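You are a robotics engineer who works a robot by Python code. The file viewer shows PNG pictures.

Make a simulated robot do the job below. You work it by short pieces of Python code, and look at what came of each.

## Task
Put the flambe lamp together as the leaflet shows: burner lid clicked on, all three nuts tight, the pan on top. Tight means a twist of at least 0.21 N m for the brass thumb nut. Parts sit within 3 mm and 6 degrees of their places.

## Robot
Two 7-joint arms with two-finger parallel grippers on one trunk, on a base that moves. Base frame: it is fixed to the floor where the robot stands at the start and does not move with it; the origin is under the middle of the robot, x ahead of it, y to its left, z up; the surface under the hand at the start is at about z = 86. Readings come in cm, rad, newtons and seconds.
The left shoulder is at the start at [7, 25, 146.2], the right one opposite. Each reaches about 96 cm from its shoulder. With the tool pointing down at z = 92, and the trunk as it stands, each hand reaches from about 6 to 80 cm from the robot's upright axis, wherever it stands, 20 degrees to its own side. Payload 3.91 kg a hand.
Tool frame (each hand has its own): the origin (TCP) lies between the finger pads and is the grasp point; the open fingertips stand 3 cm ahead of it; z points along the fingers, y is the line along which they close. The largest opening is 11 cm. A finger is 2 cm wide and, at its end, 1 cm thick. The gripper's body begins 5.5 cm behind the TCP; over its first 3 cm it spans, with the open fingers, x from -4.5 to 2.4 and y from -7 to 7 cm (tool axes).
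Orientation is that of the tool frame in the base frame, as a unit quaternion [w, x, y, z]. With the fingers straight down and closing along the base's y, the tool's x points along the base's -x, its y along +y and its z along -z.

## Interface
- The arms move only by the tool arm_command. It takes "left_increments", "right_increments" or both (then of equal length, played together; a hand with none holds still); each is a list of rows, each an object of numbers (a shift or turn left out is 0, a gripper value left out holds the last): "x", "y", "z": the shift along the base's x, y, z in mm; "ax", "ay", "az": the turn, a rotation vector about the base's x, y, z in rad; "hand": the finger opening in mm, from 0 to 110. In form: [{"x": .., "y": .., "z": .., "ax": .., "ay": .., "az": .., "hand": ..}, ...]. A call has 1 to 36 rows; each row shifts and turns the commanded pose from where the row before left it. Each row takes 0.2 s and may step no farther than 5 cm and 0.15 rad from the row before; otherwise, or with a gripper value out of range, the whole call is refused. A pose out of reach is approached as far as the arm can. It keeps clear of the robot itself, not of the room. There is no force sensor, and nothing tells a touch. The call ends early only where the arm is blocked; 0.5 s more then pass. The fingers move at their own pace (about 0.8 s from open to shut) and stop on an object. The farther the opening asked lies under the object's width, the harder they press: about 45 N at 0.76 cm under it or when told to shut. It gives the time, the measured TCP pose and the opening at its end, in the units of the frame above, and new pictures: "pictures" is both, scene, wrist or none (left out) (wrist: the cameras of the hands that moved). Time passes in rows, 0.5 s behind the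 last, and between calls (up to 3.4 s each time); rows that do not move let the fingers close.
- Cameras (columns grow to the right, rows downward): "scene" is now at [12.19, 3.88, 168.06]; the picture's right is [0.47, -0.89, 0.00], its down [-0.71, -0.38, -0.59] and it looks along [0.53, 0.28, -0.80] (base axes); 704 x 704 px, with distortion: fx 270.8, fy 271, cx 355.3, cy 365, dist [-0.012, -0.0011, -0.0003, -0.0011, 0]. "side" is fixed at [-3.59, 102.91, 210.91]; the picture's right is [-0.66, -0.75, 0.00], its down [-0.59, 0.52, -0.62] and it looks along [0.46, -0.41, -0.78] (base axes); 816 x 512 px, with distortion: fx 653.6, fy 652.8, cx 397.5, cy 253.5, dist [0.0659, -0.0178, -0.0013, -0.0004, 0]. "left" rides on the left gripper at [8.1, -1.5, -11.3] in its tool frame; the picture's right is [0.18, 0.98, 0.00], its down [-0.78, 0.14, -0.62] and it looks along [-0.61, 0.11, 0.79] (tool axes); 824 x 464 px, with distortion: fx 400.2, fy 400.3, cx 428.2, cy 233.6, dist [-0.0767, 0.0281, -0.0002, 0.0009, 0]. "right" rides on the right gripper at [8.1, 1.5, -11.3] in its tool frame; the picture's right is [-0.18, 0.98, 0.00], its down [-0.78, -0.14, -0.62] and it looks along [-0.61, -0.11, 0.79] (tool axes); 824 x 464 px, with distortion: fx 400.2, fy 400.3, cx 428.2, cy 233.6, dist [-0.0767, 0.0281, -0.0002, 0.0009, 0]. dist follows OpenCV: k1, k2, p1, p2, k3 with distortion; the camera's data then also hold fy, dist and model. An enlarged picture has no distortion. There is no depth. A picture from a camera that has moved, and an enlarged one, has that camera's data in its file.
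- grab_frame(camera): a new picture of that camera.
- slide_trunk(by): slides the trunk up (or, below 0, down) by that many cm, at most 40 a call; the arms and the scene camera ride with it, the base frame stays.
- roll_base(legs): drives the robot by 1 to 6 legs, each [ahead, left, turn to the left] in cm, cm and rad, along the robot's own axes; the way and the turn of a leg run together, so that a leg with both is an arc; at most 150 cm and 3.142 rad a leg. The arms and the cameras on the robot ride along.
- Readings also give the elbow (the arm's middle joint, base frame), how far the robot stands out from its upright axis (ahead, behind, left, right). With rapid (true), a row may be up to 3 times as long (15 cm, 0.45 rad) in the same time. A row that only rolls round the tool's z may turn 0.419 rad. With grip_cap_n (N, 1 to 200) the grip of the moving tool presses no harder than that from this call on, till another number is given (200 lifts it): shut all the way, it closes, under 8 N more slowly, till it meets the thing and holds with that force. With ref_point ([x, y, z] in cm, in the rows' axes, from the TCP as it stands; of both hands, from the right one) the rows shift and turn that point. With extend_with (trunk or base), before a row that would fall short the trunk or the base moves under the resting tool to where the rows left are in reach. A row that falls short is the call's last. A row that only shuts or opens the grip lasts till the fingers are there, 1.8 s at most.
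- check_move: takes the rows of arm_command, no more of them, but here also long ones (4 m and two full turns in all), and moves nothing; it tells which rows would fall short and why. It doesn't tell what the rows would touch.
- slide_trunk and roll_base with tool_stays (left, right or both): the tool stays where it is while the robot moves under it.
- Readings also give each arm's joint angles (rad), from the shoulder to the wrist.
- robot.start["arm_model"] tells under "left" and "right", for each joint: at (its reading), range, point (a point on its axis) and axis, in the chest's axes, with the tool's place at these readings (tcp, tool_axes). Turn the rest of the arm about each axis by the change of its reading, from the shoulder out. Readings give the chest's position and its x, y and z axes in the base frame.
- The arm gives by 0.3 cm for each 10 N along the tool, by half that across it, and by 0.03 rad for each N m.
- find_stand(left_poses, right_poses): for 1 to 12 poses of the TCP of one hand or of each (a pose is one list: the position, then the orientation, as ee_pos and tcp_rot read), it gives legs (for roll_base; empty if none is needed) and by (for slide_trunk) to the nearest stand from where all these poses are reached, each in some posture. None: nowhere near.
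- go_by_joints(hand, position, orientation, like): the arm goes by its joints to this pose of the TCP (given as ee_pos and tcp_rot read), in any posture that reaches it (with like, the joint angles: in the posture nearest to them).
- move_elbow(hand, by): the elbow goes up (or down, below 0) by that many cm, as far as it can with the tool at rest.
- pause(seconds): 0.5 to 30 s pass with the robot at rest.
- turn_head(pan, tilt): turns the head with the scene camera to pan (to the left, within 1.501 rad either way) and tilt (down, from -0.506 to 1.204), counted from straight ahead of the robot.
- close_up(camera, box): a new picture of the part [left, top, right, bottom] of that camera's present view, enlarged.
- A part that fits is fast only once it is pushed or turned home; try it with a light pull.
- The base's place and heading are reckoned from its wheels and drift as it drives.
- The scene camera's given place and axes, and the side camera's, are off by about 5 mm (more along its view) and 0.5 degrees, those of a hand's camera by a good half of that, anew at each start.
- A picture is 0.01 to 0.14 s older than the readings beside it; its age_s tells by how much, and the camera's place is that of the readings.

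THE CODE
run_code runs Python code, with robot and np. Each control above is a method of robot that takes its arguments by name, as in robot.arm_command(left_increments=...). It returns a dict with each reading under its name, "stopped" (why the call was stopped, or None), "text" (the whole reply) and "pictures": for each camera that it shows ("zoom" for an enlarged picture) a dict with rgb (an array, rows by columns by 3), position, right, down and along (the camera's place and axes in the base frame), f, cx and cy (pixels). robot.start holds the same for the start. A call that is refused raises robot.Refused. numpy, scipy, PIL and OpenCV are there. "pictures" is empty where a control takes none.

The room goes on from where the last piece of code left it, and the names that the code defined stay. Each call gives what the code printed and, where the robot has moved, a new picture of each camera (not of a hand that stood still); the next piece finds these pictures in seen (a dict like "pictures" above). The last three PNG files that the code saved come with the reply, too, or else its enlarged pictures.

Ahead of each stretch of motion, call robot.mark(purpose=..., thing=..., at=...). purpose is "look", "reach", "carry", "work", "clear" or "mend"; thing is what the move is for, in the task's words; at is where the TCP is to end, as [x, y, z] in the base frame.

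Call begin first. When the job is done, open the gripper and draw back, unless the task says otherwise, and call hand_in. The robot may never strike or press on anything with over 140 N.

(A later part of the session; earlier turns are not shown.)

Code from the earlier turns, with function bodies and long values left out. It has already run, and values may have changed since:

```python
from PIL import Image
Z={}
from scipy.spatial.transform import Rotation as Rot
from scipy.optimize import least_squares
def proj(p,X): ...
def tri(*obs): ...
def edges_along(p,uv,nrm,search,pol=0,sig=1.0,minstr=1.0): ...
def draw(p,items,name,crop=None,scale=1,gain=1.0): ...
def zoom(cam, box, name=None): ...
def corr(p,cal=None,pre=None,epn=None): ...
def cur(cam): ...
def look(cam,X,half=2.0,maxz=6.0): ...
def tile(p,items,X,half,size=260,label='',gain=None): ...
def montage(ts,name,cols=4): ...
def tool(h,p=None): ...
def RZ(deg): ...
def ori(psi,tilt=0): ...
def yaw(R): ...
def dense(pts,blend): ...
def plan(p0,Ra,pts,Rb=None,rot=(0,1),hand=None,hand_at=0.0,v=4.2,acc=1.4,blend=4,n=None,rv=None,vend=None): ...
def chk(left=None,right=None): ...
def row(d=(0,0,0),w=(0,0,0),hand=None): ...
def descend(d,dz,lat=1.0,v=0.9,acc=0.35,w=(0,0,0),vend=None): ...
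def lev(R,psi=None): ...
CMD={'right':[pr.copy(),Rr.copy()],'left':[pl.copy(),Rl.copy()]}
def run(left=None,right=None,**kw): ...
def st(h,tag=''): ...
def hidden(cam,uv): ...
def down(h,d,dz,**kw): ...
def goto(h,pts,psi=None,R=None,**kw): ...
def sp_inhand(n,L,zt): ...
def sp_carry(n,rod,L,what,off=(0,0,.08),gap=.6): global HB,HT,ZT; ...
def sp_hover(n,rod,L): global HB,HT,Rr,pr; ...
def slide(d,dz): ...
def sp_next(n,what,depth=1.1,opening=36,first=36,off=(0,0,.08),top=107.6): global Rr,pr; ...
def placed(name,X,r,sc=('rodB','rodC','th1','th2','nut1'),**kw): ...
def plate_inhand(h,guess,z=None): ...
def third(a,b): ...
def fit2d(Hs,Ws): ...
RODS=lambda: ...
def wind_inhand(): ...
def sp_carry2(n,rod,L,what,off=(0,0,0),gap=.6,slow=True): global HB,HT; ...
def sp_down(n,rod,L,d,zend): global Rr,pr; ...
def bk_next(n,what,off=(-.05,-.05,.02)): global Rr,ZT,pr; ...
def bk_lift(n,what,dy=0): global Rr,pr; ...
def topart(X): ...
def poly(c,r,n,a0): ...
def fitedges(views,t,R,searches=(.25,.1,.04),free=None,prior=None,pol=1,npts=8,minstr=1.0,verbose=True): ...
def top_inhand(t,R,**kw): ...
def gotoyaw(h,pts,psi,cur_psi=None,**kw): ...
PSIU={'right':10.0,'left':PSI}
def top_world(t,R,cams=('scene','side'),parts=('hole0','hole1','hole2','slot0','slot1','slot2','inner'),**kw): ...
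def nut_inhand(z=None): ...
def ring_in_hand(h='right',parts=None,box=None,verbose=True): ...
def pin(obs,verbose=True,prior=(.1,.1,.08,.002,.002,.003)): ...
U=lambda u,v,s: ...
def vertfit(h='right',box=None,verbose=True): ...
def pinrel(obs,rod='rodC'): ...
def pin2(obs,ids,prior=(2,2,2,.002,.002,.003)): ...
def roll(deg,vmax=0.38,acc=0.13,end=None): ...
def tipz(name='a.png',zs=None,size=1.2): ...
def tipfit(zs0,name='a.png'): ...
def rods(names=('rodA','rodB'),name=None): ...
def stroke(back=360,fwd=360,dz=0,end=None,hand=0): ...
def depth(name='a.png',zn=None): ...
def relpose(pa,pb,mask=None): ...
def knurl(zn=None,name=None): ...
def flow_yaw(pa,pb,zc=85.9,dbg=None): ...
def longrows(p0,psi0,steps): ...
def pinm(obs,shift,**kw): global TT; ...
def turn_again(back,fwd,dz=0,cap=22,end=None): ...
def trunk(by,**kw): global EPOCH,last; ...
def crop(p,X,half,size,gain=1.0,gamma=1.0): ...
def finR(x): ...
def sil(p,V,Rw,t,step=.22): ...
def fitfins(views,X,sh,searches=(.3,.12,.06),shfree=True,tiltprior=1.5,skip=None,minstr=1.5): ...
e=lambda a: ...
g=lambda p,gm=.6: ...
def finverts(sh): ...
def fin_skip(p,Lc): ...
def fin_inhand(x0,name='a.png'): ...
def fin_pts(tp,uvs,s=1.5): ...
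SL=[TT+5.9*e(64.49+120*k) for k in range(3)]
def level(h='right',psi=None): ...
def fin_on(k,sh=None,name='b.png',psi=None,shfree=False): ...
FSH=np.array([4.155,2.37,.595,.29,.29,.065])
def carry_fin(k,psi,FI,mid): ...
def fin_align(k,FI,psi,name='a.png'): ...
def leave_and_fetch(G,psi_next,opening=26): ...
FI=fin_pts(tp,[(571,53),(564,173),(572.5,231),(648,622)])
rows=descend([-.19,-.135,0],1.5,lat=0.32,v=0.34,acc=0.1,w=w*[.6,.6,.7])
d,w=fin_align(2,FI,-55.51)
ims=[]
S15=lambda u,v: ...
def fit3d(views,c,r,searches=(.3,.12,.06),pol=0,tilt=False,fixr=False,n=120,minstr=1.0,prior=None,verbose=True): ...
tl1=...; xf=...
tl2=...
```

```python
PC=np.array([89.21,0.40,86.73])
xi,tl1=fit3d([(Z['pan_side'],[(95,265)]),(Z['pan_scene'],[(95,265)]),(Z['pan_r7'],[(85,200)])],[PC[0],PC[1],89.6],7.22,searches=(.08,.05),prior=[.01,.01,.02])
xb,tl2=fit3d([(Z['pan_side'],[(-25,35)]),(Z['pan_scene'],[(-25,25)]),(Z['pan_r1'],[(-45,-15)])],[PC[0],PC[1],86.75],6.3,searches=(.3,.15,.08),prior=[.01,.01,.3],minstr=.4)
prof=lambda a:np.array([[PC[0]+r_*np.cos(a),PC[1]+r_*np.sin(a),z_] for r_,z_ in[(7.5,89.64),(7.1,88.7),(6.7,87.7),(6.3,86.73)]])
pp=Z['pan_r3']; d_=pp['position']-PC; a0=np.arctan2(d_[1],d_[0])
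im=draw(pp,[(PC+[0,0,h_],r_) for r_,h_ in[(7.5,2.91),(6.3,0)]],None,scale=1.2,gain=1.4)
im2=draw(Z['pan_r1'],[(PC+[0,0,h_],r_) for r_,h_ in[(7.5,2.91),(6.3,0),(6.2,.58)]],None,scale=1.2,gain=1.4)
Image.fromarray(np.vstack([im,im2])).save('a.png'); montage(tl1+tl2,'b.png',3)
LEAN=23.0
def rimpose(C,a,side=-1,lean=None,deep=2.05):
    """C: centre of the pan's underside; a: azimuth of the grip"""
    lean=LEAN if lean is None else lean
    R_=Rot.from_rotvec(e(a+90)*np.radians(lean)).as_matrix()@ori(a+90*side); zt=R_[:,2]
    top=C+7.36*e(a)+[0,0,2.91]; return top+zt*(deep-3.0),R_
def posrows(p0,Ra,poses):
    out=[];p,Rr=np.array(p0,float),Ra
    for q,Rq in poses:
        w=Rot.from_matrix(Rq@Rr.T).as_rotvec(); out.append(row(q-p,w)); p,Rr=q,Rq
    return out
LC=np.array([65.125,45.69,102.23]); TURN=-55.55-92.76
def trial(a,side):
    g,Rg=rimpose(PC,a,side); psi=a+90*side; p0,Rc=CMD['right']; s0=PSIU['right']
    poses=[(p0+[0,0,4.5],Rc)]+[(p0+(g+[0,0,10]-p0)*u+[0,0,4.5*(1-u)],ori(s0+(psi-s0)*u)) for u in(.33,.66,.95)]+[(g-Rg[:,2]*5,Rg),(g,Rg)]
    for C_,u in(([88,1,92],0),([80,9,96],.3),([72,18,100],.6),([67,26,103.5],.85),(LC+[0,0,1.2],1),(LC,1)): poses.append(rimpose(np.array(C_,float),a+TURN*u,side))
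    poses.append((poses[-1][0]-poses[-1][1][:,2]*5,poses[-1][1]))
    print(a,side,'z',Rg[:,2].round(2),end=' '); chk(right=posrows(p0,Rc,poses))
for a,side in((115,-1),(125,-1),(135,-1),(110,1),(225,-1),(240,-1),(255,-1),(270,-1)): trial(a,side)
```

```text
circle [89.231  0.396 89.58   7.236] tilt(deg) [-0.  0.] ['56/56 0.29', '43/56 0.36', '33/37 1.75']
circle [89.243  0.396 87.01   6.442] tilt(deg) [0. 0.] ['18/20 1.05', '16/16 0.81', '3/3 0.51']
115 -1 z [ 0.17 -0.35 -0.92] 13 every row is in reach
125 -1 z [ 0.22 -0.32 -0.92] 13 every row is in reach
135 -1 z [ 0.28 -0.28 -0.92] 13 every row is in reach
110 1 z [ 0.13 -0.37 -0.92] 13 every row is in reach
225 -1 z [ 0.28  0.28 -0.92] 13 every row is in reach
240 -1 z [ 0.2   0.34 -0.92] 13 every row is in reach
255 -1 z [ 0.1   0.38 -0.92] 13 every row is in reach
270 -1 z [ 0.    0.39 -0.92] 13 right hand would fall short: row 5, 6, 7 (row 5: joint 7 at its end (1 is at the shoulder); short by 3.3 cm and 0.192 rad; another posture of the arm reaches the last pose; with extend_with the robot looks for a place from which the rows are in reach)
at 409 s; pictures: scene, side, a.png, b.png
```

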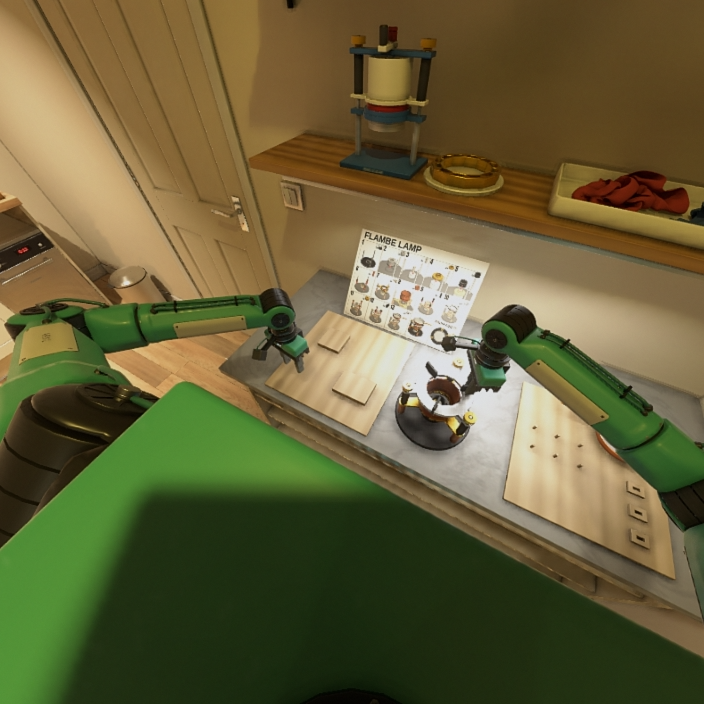

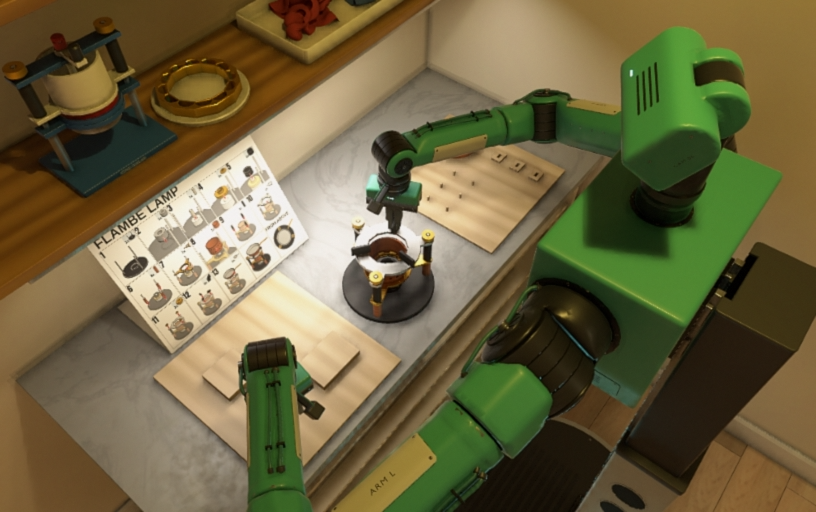

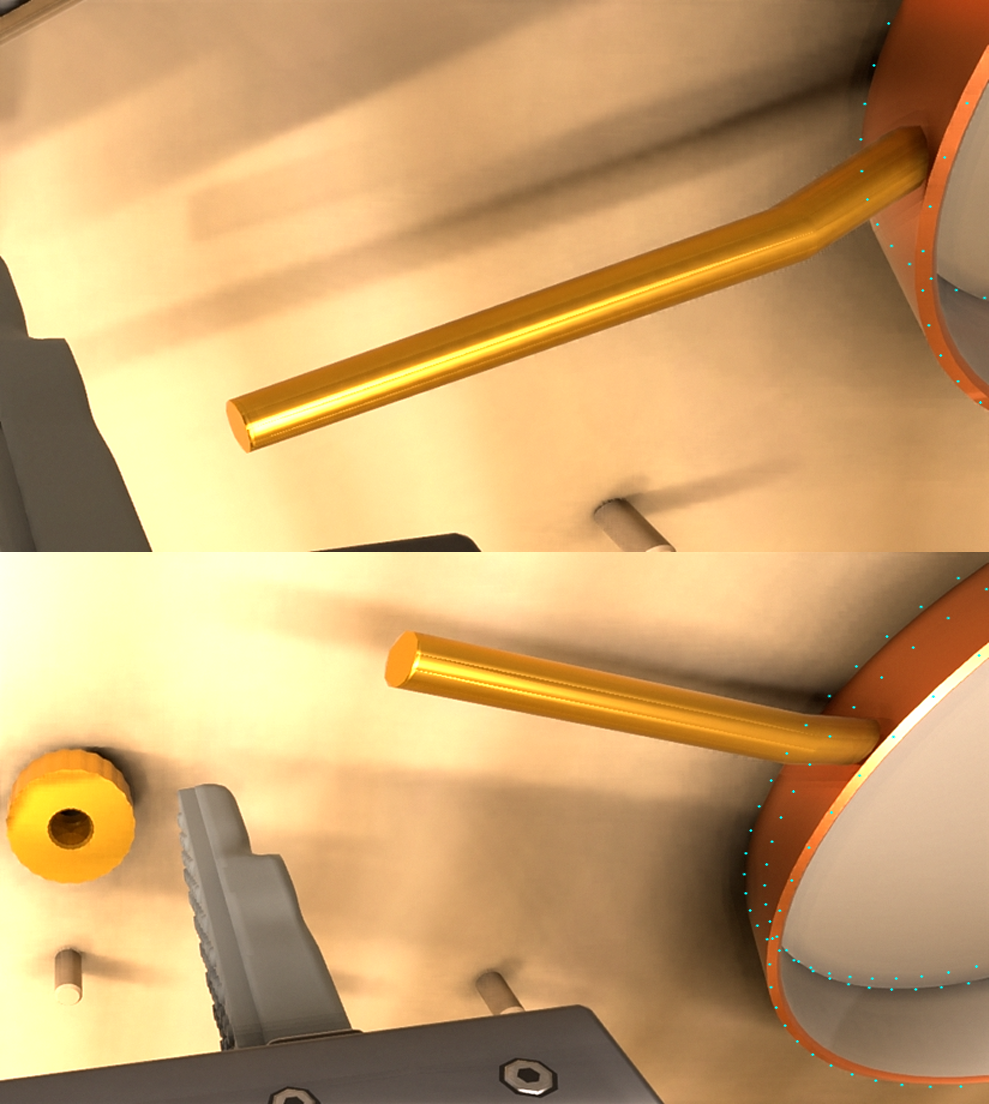

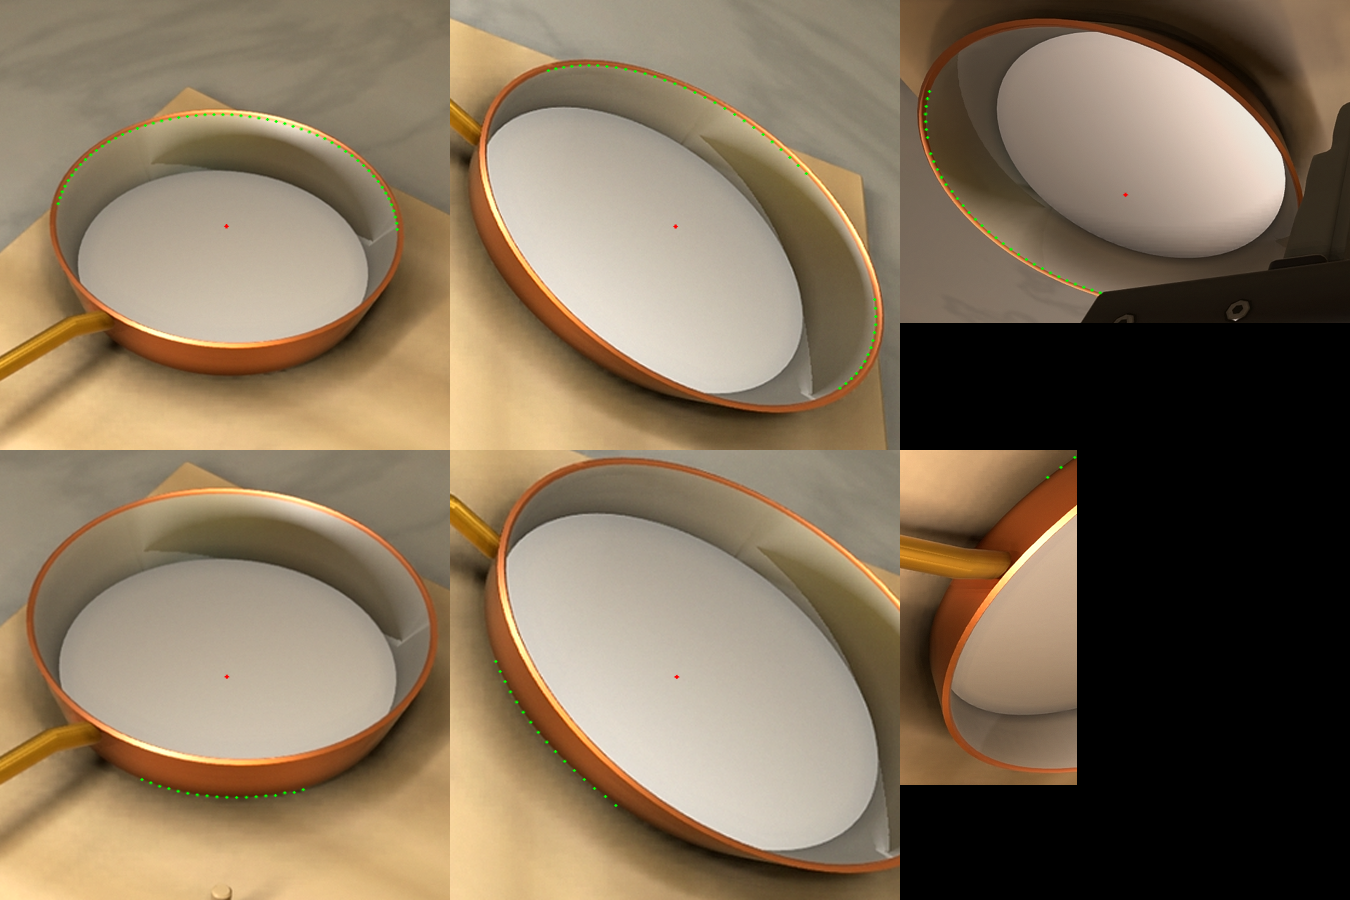

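```python
LEAN=23.5; AG=227.76
def traj(fn,v=4.0,acc=1.1,wmax=0.135,vend=None,vstart=None,N=500):
    """fn(u) -> (p,R) for u in 0..1; gives rows"""
    u=np.linspace(0,1,N); PR=[fn(x) for x in u]; P=np.array([a for a,b in PR]); Q=Rot.from_matrix(np.array([b for a,b in PR]))
    dl=np.linalg.norm(np.diff(P,axis=0),axis=1); da=(Q[1:]*Q[:-1].inv()).magnitude()
    ds=np.maximum(np.maximum(dl,da*v/wmax),1e-7); s=np.r_[0,np.cumsum(ds)]; vm=np.full(N,float(v))
    if vend: vm[s>s[-1]-vend[0]]=vend[1]
    if vstart: vm[s<vstart[0]]=vstart[1]
    vm[0]=vm[-1]=.05
    for i in range(1,N): vm[i]=min(vm[i],np.sqrt(vm[i-1]**2+2*acc*ds[i-1]))
    for i in range(N-2,-1,-1): vm[i]=min(vm[i],np.sqrt(vm[i+1]**2+2*acc*ds[i]))
    t=np.r_[0,np.cumsum(2*ds/(vm[1:]+vm[:-1]))]; n=int(np.ceil(t[-1])); ui=np.interp(np.linspace(0,t[-1],n+1),t,u); K=[fn(x) for x in ui]
    return [row(b[0]-a[0],Rot.from_matrix(b[1]@a[1].T).as_rotvec()) for a,b in zip(K[:-1],K[1:])],K
def curve(pts,blend):
    D=dense([np.array(q,float) for q in pts],blend); uu=np.linspace(0,1,len(D))
    return lambda u:np.array([np.interp(u,uu,D[:,j]) for j in range(3)])
def ease(u,a,b,m=.4):
    k=np.clip((u-a)/(b-a),0,1); return (1-m)*k+m*k*k*(3-2*k)
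g,Rg=rimpose(PC,AG,-1,deep=2.1); hov=g-Rg[:,2]*3.3+[.08,.03,0]; print('grip',g,'hover',hov)
robot.mark(purpose='clear',thing='third pan support',at=[SL[2][0],SL[2][1],107.5])
run(right=[row([0,0,.15],hand=17),row(hand=17)],quiet=True)
p0,Rc=CMD['right'][0].copy(),CMD['right'][1].copy(); s0=yaw(Rc); w0=Rot.from_matrix(Rc@ori(s0).T).as_rotvec()
cv=curve([p0,[p0[0],p0[1],107.8],[73.5,24,106],hov-Rg[:,2]*6,hov],4)
def fn(u):
    psi=s0+(AG-90-s0)*ease(u,.075,.9,.25)
    return cv(u),Rot.from_rotvec(w0*(1-ease(u,.07,.3))).as_matrix()@Rot.from_rotvec(e(psi+180)*np.radians(LEAN)*ease(u,.35,.92)).as_matrix()@ori(psi)
rows,K=traj(fn,vend=(1.5,1.0),wmax=.142)
print(np.array([np.r_[a,yaw(b)] for a,b in K])[[0,1,2,3,4,5,6,10,15,20,-4,-3,-2,-1]], np.abs(K[-1][1]-Rg).max(), max(np.linalg.norm([q['ax'],q['ay'],q['az']]) for q in rows))
r=chk(right=rows)
if 'every row' in r['text']:
    robot.mark(purpose='reach',thing='pan',at=[float(x) for x in g])
    run(right=rows); PSIU['right']=AG-90; p,R=st('right','pan hover')
    pic=corr(cur('right'))
    draw(pic,[(PC+[0,0,2.91],7.5),(PC+[0,0,.58],6.2)],'a.png',scale=1.6)
vs=fin_on(2); Xs,_,tl=fitfins(vs,[[*(SL[2]+[0,0,2.38]),-55.51,0,0]],FSH,searches=(.12,.06),tiltprior=1,minstr=1.0,shfree=False); print('off slot',Xs[0,:3]-SL[2])
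```

```text
grip [84.021 -5.315 90.465] hover [83.217 -6.259 93.492]
[[ 68.396  40.711 103.044 -55.724]
 [ 68.396  40.711 103.64  -55.724]
 [ 68.441  40.563 105.313 -55.724]
 [ 68.915  39.012 107.188 -54.349]
 [ 69.612  36.731 107.371 -46.658]
 [ 70.295  34.492 107.13  -38.558]
 [ 70.938  32.389 106.904 -30.458]
 [ 73.231  24.776 106.016   1.943]
 [ 75.489  16.142 104.281  42.107]
 [ 77.66    7.569 102.406  81.944]
 [ 82.297  -7.108  96.555 137.76 ]
 [ 82.789  -6.73   94.955 137.76 ]
 [ 83.06   -6.431  94.027 137.76 ]
 [ 83.217  -6.259  93.492 137.76 ]] 0.0 0.14138161620239034
31 every row is in reach
t 416.6 rows 31 stopped None chest [12.88, 36.25, 135.86]
right tcp [83.169 -6.407 93.495] yaw 137.70 tilt [ 308.6 -271.3] | act-cmd [-0.048 -0.148  0.004] [4.9 4.4 1.9] w 1.67 q [0.979, 1.152, -1.386, 1.265, 1.744, -0.826, -2.281]
rms 0.52 inl 98/100
[[ 68.452  40.782 102.3   -55.171  -0.018   0.185]]
shape [4.155 2.37  0.595 0.29  0.29  0.065]
off slot [-0.061 -0.014  2.47 ]
at 417 s; pictures: scene, right, side, a.png, b.png
```

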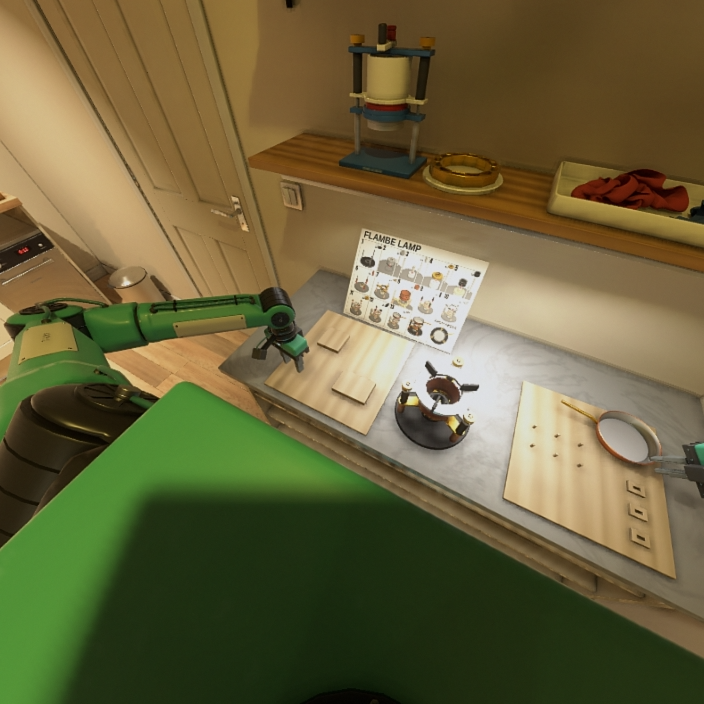

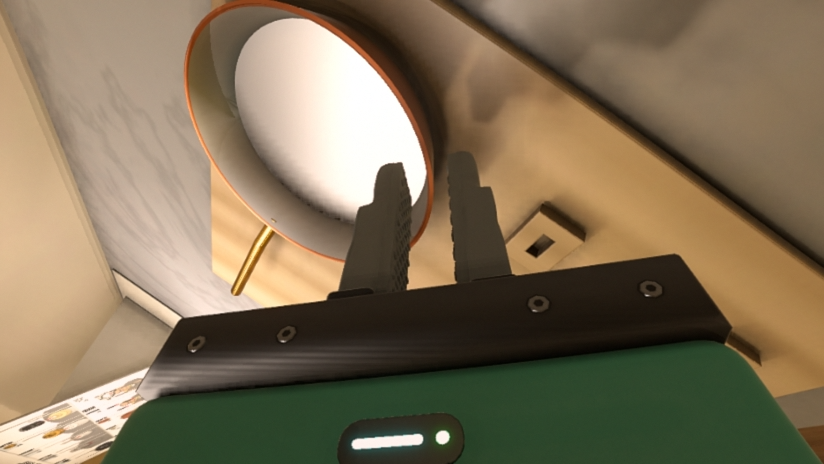

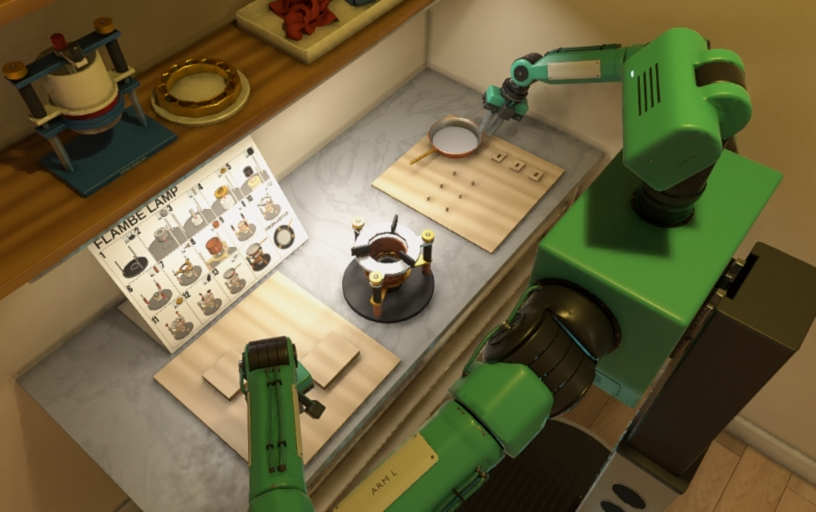

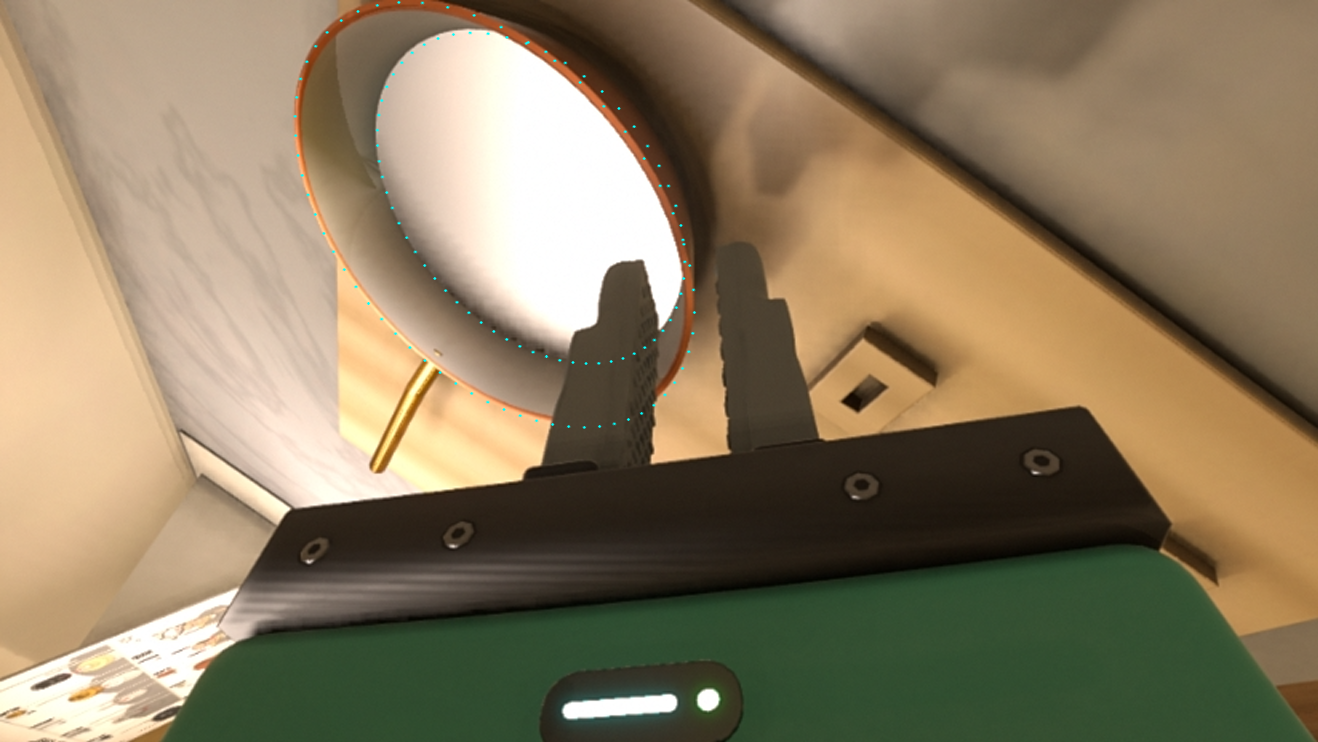

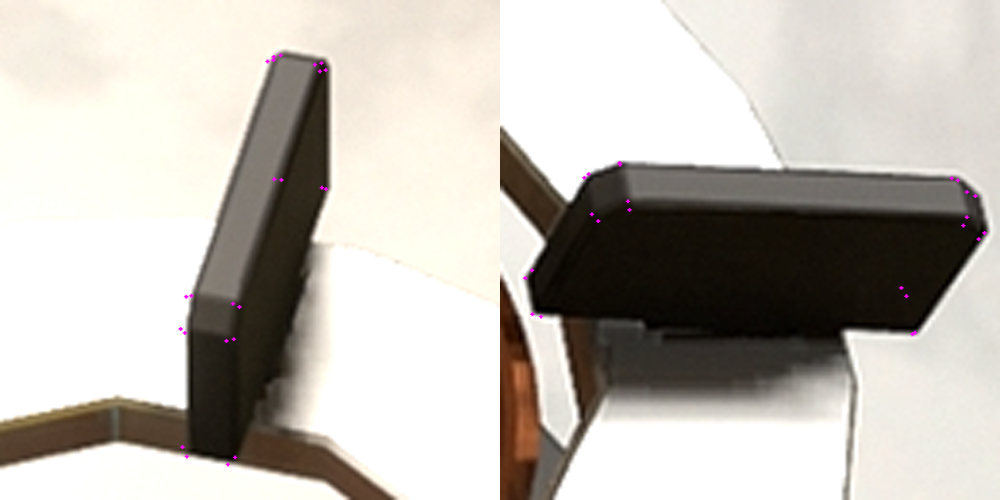

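```python
PCIRC={'floor':(6.2,.58),'rimo':(7.495,2.905),'rimi':(7.235,2.85)}
def fitpan(views,C,Rp,searches=(.25,.1,.05),prior=(1,1,1,.05,.05),verbose=True,minstr=.8):
    """views: (picture,{circle:[(az0,az1) in the pan's own degrees, 0 = handle]}); pose C (underside centre), Rp"""
    C=np.array(C,float); C0,Rs=C.copy(),Rp.copy()
    for sr in searches:
        data=[]
        for p_,arcs in views:
            for nm,al in arcs.items():
                r_,h_=PCIRC[nm]; th=np.radians(np.concatenate([np.arange(a,b,3.) for a,b in al])); L=lambda t:np.c_[r_*np.cos(t),r_*np.sin(t),h_+0*t]
                uv=proj(p_,L(th)@Rp.T+C); t=proj(p_,L(th+1e-3)@Rp.T+C)-uv; t/=np.linalg.norm(t,axis=1)[:,None]; nr=np.c_[t[:,1],-t[:,0]]
                s=p_['f']/np.linalg.norm(C-p_['position']); E,idx=edges_along(p_,uv,nr,max(2.0,min(sr,.25 if nm=='floor' else .11)*s),0,minstr=minstr)
                if len(E): data.append((p_,nm,L(th)[idx],nr[idx],E,s))
        def res(x):
            Rx=Rot.from_rotvec([x[3],x[4],0]).as_matrix()@Rp
            out=[((proj(p_,L_@Rx.T+C+x[:3])-E)*nr).sum(1)/max(.4,.015*s) for p_,nm,L_,nr,E,s in data]
            return np.concatenate(out+[np.r_[C+x[:3]-C0,Rot.from_matrix(Rx@Rs.T).as_rotvec()[:2]]/np.array(prior)])
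        x=np.zeros(5)
        for fs in((6,2) if sr>.15 else (1.5,)): x=least_squares(res,x,loss='cauchy',f_scale=fs,x_scale=[.1]*3+[.01]*2).x
        rr=res(x); C=C+x[:3]; Rp=Rot.from_rotvec([x[3],x[4],0]).as_matrix()@Rp
    k=0; info=[]; ED={}
    for p_,nm,L_,nr,E,s in data:
        q=rr[k:k+len(E)]; k+=len(E); ok=abs(q)<3; info.append('%s %s %d/%d %.2f'%(p_['cam'],nm,ok.sum(),len(q),np.sqrt(np.mean(q[ok]**2)) if ok.any() else 9)); ED.setdefault(id(p_),[p_,[]])[1].append(E[ok])
    tl=[tile(p_,[dict(E=np.vstack(Es),uv=proj(p_,C+[0,0,1.5])[0])],C+[0,0,1.5],8.5,600) for p_,Es in ED.values()]
    if verbose: print('pan',C,'tilt(deg)',np.degrees(Rot.from_matrix(Rp@RZ(np.degrees(np.arctan2(Rp[1,0],Rp[0,0]))).T).as_rotvec()[:2]).round(2),info)
    return C,Rp,tl
def handpan(): return corr(zoom('right',[20,0,600,327]))
pic=handpan()
HARC={'floor':[(-130,15)],'rimi':[(-130,-8),(8,30),(150,215)],'rimo':[(-110,-8),(8,30)]}
C1,R1,tl=fitpan([(pic,HARC)],PC,RZ(92.76),prior=(.3,.3,.3,.003,.003)); montage(tl,'a.png',1)
print('apparent shift',C1-PC)
HND=np.array([[9.6,0,3.17],[17.43,0,3.82]])
draw(pic,[HND@R1.T+C1],'b.png',scale=1.5)
```

```text
pan [89.305  0.381 86.694] tilt(deg) [-0.16 -0.02] ['right floor 48/49 1.04', 'right rimi 67/71 0.45', 'right rimo 35/42 1.75']
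apparent shift [ 0.095 -0.019 -0.036]
at 417 s; pictures: a.png, b.png
```

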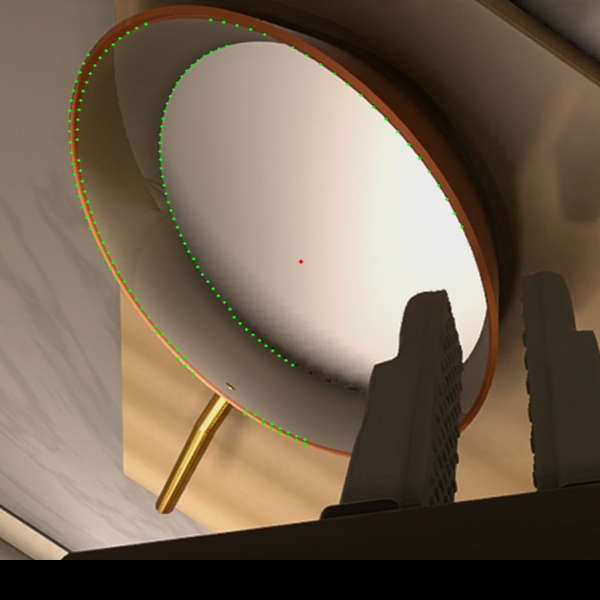

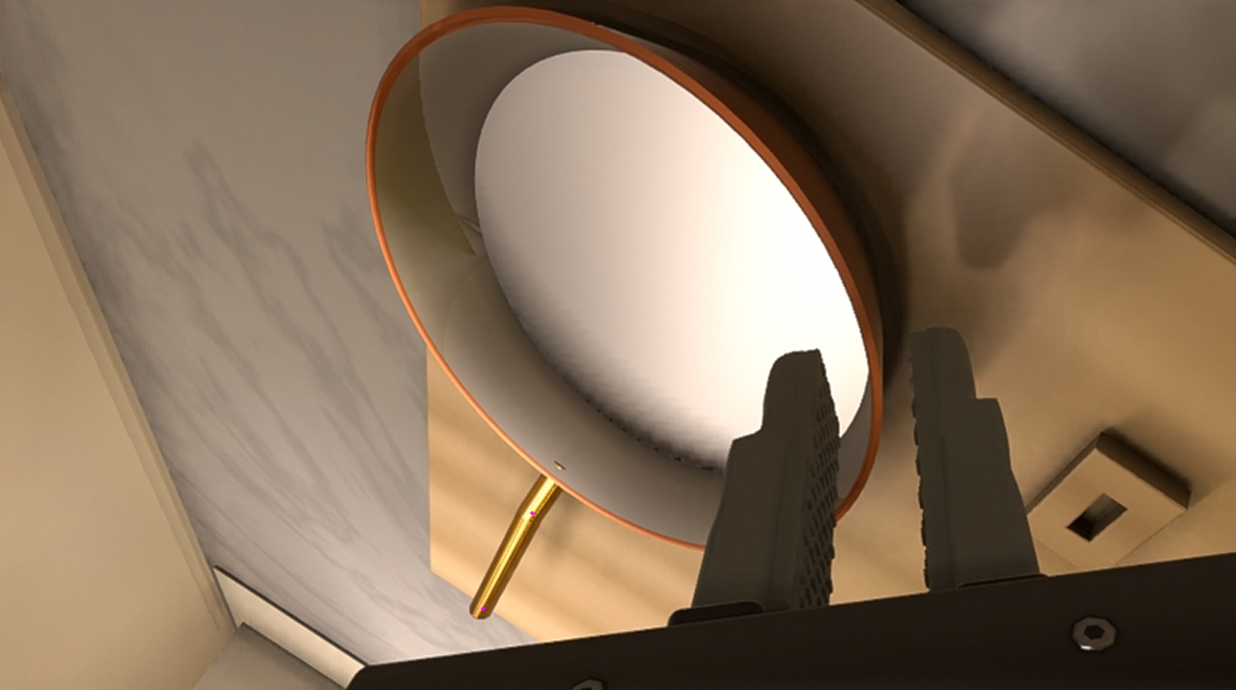

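```python
g1,_=rimpose(C1,AG,-1,deep=2.08); p,R=tool('right'); d=g1-p; ax=Rg[:,2]; along=d@ax; lat=d-along*ax; print(along,lat)
p0,Rc=CMD['right'][0].copy(),CMD['right'][1].copy(); wc=np.array([-.003,-.003,0])
rows,K=traj(lambda u:(p0+ax*along*u+lat*ease(u,0,.35),Rot.from_rotvec(wc*ease(u,0,.35)).as_matrix()@Rc),v=.9,acc=.3)
rows+=[row(),{'hand':0.}]; r=chk(right=rows); run(right=rows,grip_cap_n=200)
p,R=st('right','pan grip')
pic=handpan()
HARC={'floor':[(-125,15)],'rimi':[(-125,-8),(8,30),(160,200)],'rimo':[(-105,-8),(8,30)]}
C2,R2,tl=fitpan([(pic,HARC)],C1,R1,prior=(.5,.5,.3,.03,.03))
SARC={'floor':[(110,290)],'rimi':[(160,300)],'rimo':[(170,290)]}
sp=look('side',PC+[0,0,2],8.5); C3,R3,tl2=fitpan([(sp,{'floor':[(150,300)],'rimi':[(160,310)],'rimo':[(160,290)]})],PC,RZ(92.76),prior=(.5,.5,.02,.002,.002))
montage(tl+tl2,'a.png',2)
```

```text
3.3622569280590096 [0.04  0.075 0.036]
9 every row is in reach
t 418.9 rows 9 stopped None chest [12.89, 36.27, 135.86]
right tcp [84.136 -5.351 90.398] yaw 137.94 tilt [ 297.6 -272.4] | act-cmd [-0.022 -0.16  -0.046] [-3.7  5.5  1.9] w 0.46 q [0.951, 1.084, -1.384, 1.19, 1.728, -0.798, -2.293]
pan [89.282  0.348 86.707] tilt(deg) [ 0.18 -0.55] ['right floor 45/47 0.82', 'right rimi 61/61 0.38', 'right rimo 33/41 1.78']
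pan [89.311  0.408 86.725] tilt(deg) [ 0.09 -0.43] ['side floor 47/47 0.34', 'side rimi 50/50 0.46', 'side rimo 43/43 0.76']
at 419 s; pictures: scene, right, side, a.png
```

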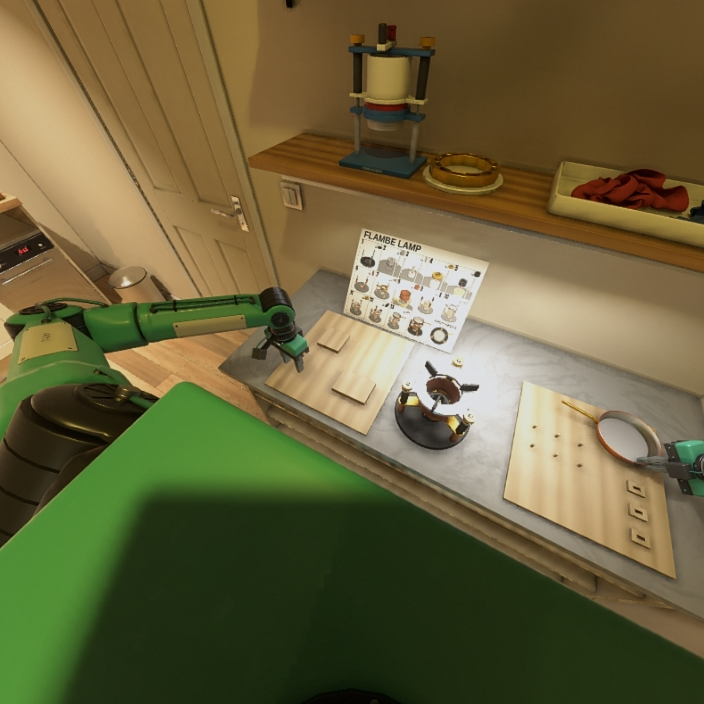

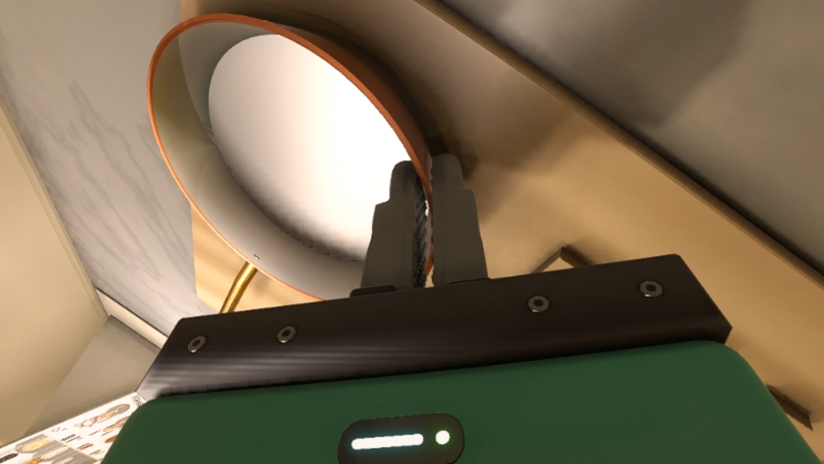

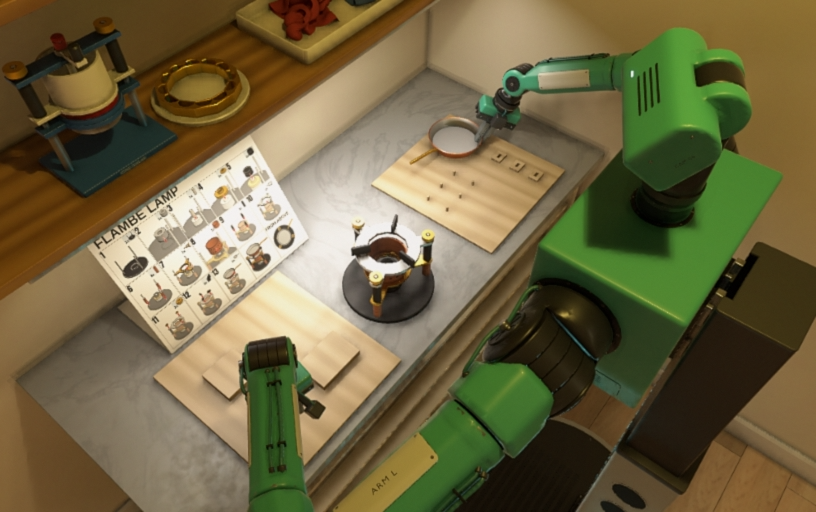

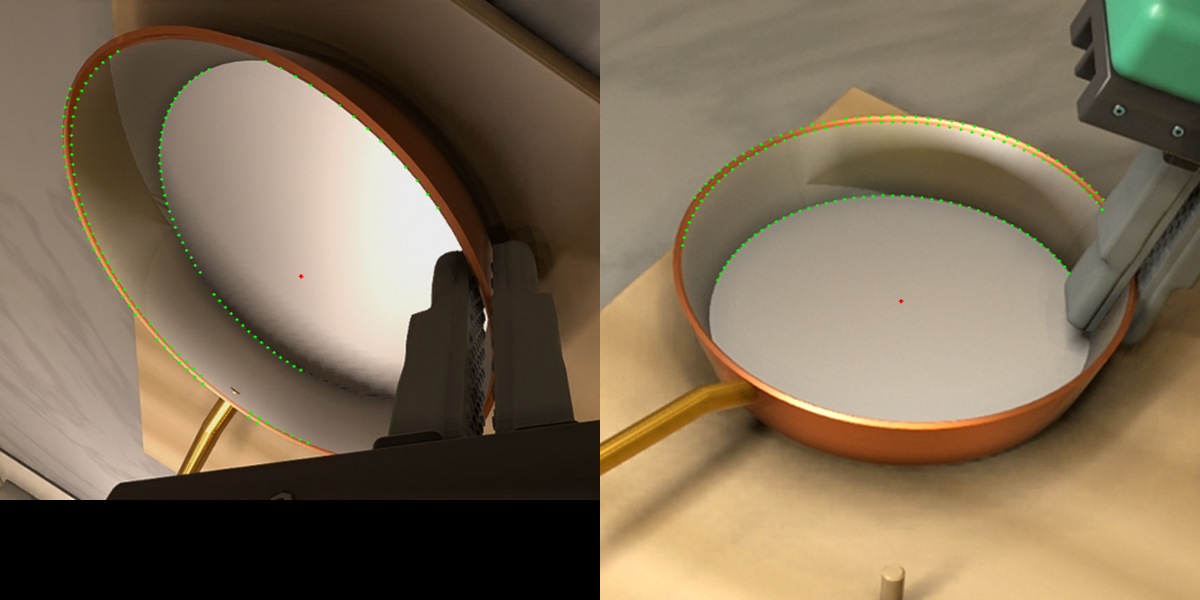

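```python
PT0=(R.T@(C2-p),R.T@R2)
robot.mark(purpose='carry',thing='pan',at=[float(x) for x in rimpose(LC,AG+TURN,-1,deep=2.08)[0]])
run(right=plan(np.zeros(3),np.eye(3),[[0,0,2.2]],v=1.0,acc=0.35))
p,R=st('right','pan lifted')
pic=handpan(); C2,R2,tl=fitpan([(pic,HARC)],p+R@PT0[0],R@PT0[1],prior=(1,1,1,.1,.1),searches=(.25,.25,.1,.05))
PT=(R.T@(C2-p),R.T@R2); print('in tool',PT[0],'was',PT0[0],'turned(deg)',np.degrees(Rot.from_matrix(PT[1]@PT0[1].T).as_rotvec()))
sp=look('side',C2+[0,0,2],8.5); sc=look('scene',C2+[0,0,2],8.5)
C3,R3,tl2=fitpan([(sp,{'floor':[(160,300)],'rimi':[(160,360),(10,110)],'rimo':[(160,290)]}),(sc,{'floor':[(180,330)],'rimi':[(180,350),(10,110)],'rimo':[(190,320)]})],C2,R2,prior=(1,1,1,.1,.1))
montage(tl+tl2,'a.png',3)
```

```text
t 420.1 rows 5 stopped None chest [12.94, 36.24, 135.9]
right tcp [84.19  -5.44  92.525] yaw 138.16 tilt [ 299.7 -272.4] | act-cmd [ 0.031 -0.248 -0.119] [-2.7  4.4  5.8] w 0.46 q [0.972, 1.112, -1.374, 1.234, 1.71, -0.826, -2.265]
pan [89.32   0.292 88.843] tilt(deg) [ 0.29 -0.68] ['right floor 46/47 0.89', 'right rimi 61/61 0.34', 'right rimo 32/41 1.76']
in tool [-0.02  -5.619  6.415] was [-0.017 -5.612  6.409] turned(deg) [ 0.081  0.012 -0.005]
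pan [89.246  0.443 88.904] tilt(deg) [ 0.52 -0.69] ['side floor 47/47 1.95', 'side rimi 100/101 1.51', 'side rimo 38/43 2.42', 'scene floor 47/50 1.61', 'scene rimi 70/91 1.57', 'scene rimo 44/44 0.85']
at 420 s; pictures: scene, right, side, a.png
```

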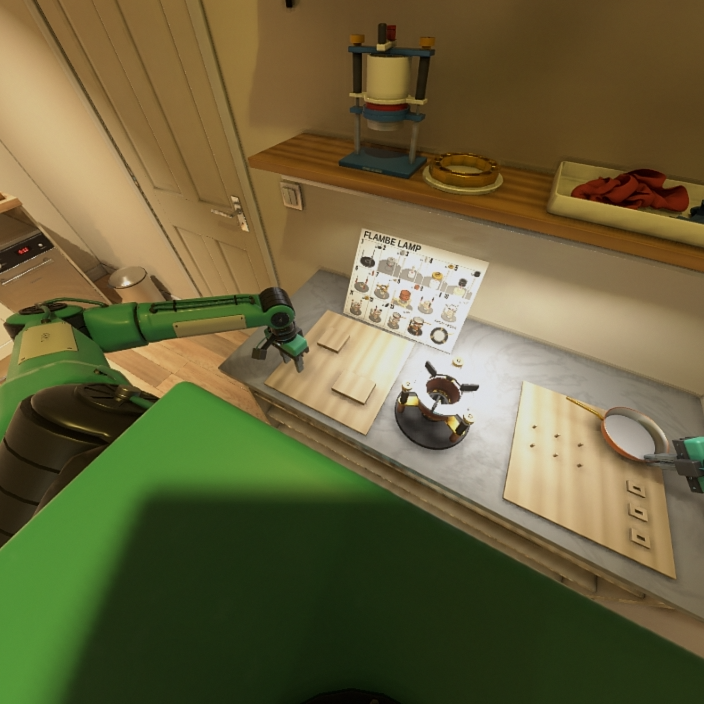

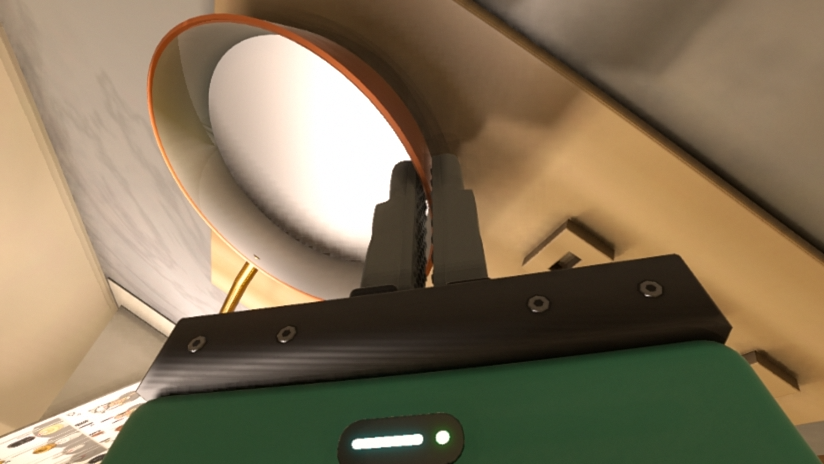

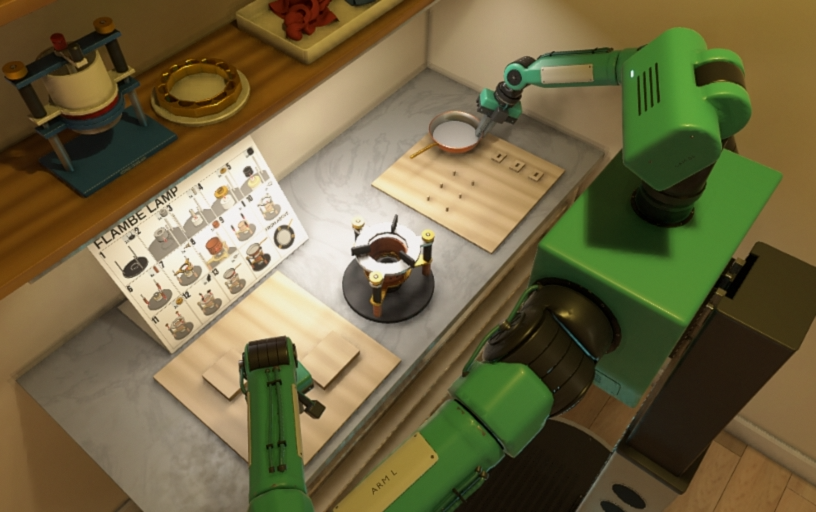

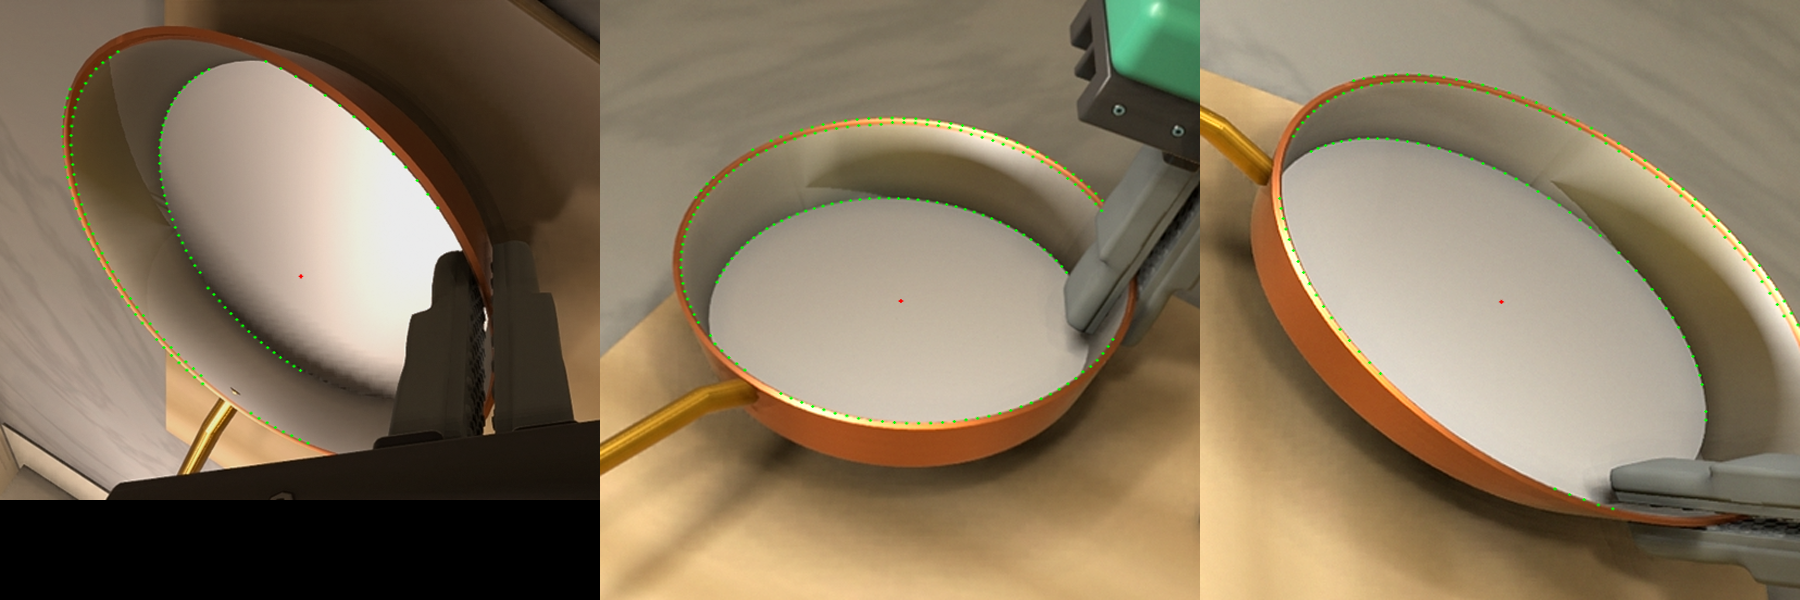

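```python
def pan2tool(C,Rp): Rt=Rp@PT[1].T; return C-Rt@PT[0],Rt
Cc=CMD['right'][0]+CMD['right'][1]@PT[0]; Rpc=CMD['right'][1]@PT[1]; y0=np.degrees(np.arctan2(Rpc[1,0],Rpc[0,0])); t0=Rot.from_matrix(RZ(y0).T@Rpc).as_rotvec(); print(Cc,y0,np.degrees(t0))
End=LC+[.05,0,0]
cv=curve([Cc,[88.3,1.8,94.5],[78,14,102],[69.5,27,104.6],[End[0],End[1],104.6],[End[0],End[1],103.1]],4)
def fn(u): return pan2tool(cv(u),RZ(y0+(-55.55-y0)*ease(u,.05,.9,.3))@Rot.from_rotvec(t0*(1-ease(u,0,.4))).as_matrix())
rows,K=traj(fn,v=3.2,acc=.6,wmax=.115,vend=(1.2,.7))
print(np.array([np.r_[a+b@PT[0],np.linalg.norm((a+b@PT[0]-LC)[:2]),yaw(b)] for a,b in K])[::2])
r=chk(right=rows)
if 'every row' in r['text']:
    run(right=rows); PSIU['right']=yaw(CMD['right'][1]); p,R=st('right','pan over lamp')
    Cp=p+R@PT[0]; Rp=R@PT[1]; print(Cp)
    sp=look('side',LC+[1.5,-2,2],11); sc=look('scene',LC+[1.5,-2,2],11)
    it=[(Cp+[0,0,2.905],7.495),(Cp+[0,0,.58],6.2),HND@Rp.T+Cp]
    draw(sp,it,'a.png',scale=1.5); draw(sc,it,'b.png',scale=1.4)
```

```text
[89.338  0.52  89.   ] 92.65239558468647 [-0.955 -0.398 -0.003]
[[ 89.338   0.52   89.     51.251 137.866]
 [ 89.112   0.799  90.199  50.898 137.86 ]
 [ 88.274   1.816  93.194  49.606 134.33 ]
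 [ 86.085   4.424  96.105  46.284 123.096]
 [ 83.435   7.563  98.043  42.296 110.161]
 [ 81.005  10.44   99.812  38.662  97.191]
 [ 78.719  13.24  101.363  35.182  84.229]
 [ 76.57   16.211 102.409  31.622  71.283]
 [ 74.524  19.316 103.063  27.999  58.345]
 [ 72.471  22.456 103.691  24.368  45.407]
 [ 70.468  25.755 104.278  20.639  32.468]
 [ 68.953  29.553 104.579  16.584  19.53 ]
 [ 67.905  33.892 104.6    12.121   6.592]
 [ 66.761  38.837 104.6     7.046  -6.221]
 [ 65.752  43.196 104.55    2.572 -10.502]
 [ 65.254  45.347 104.001   0.367 -10.502]
 [ 65.175  45.69  103.1     0.05  -10.502]]
32 every row is in reach
t 427.0 rows 32 stopped None chest [12.81, 36.66, 136.16]
right tcp [ 66.483  53.317 106.851] yaw -10.44 tilt [-383.8   63.6] | act-cmd [-0.049  0.1   -0.022] [ 3.5 -4.6  2.7] w 0.46 q [1.482, -0.068, -1.759, 1.225, 1.573, -1.756, 1.66]
[ 65.164  45.799 103.046]
at 427 s; pictures: scene, right, side, a.png, b.png
```

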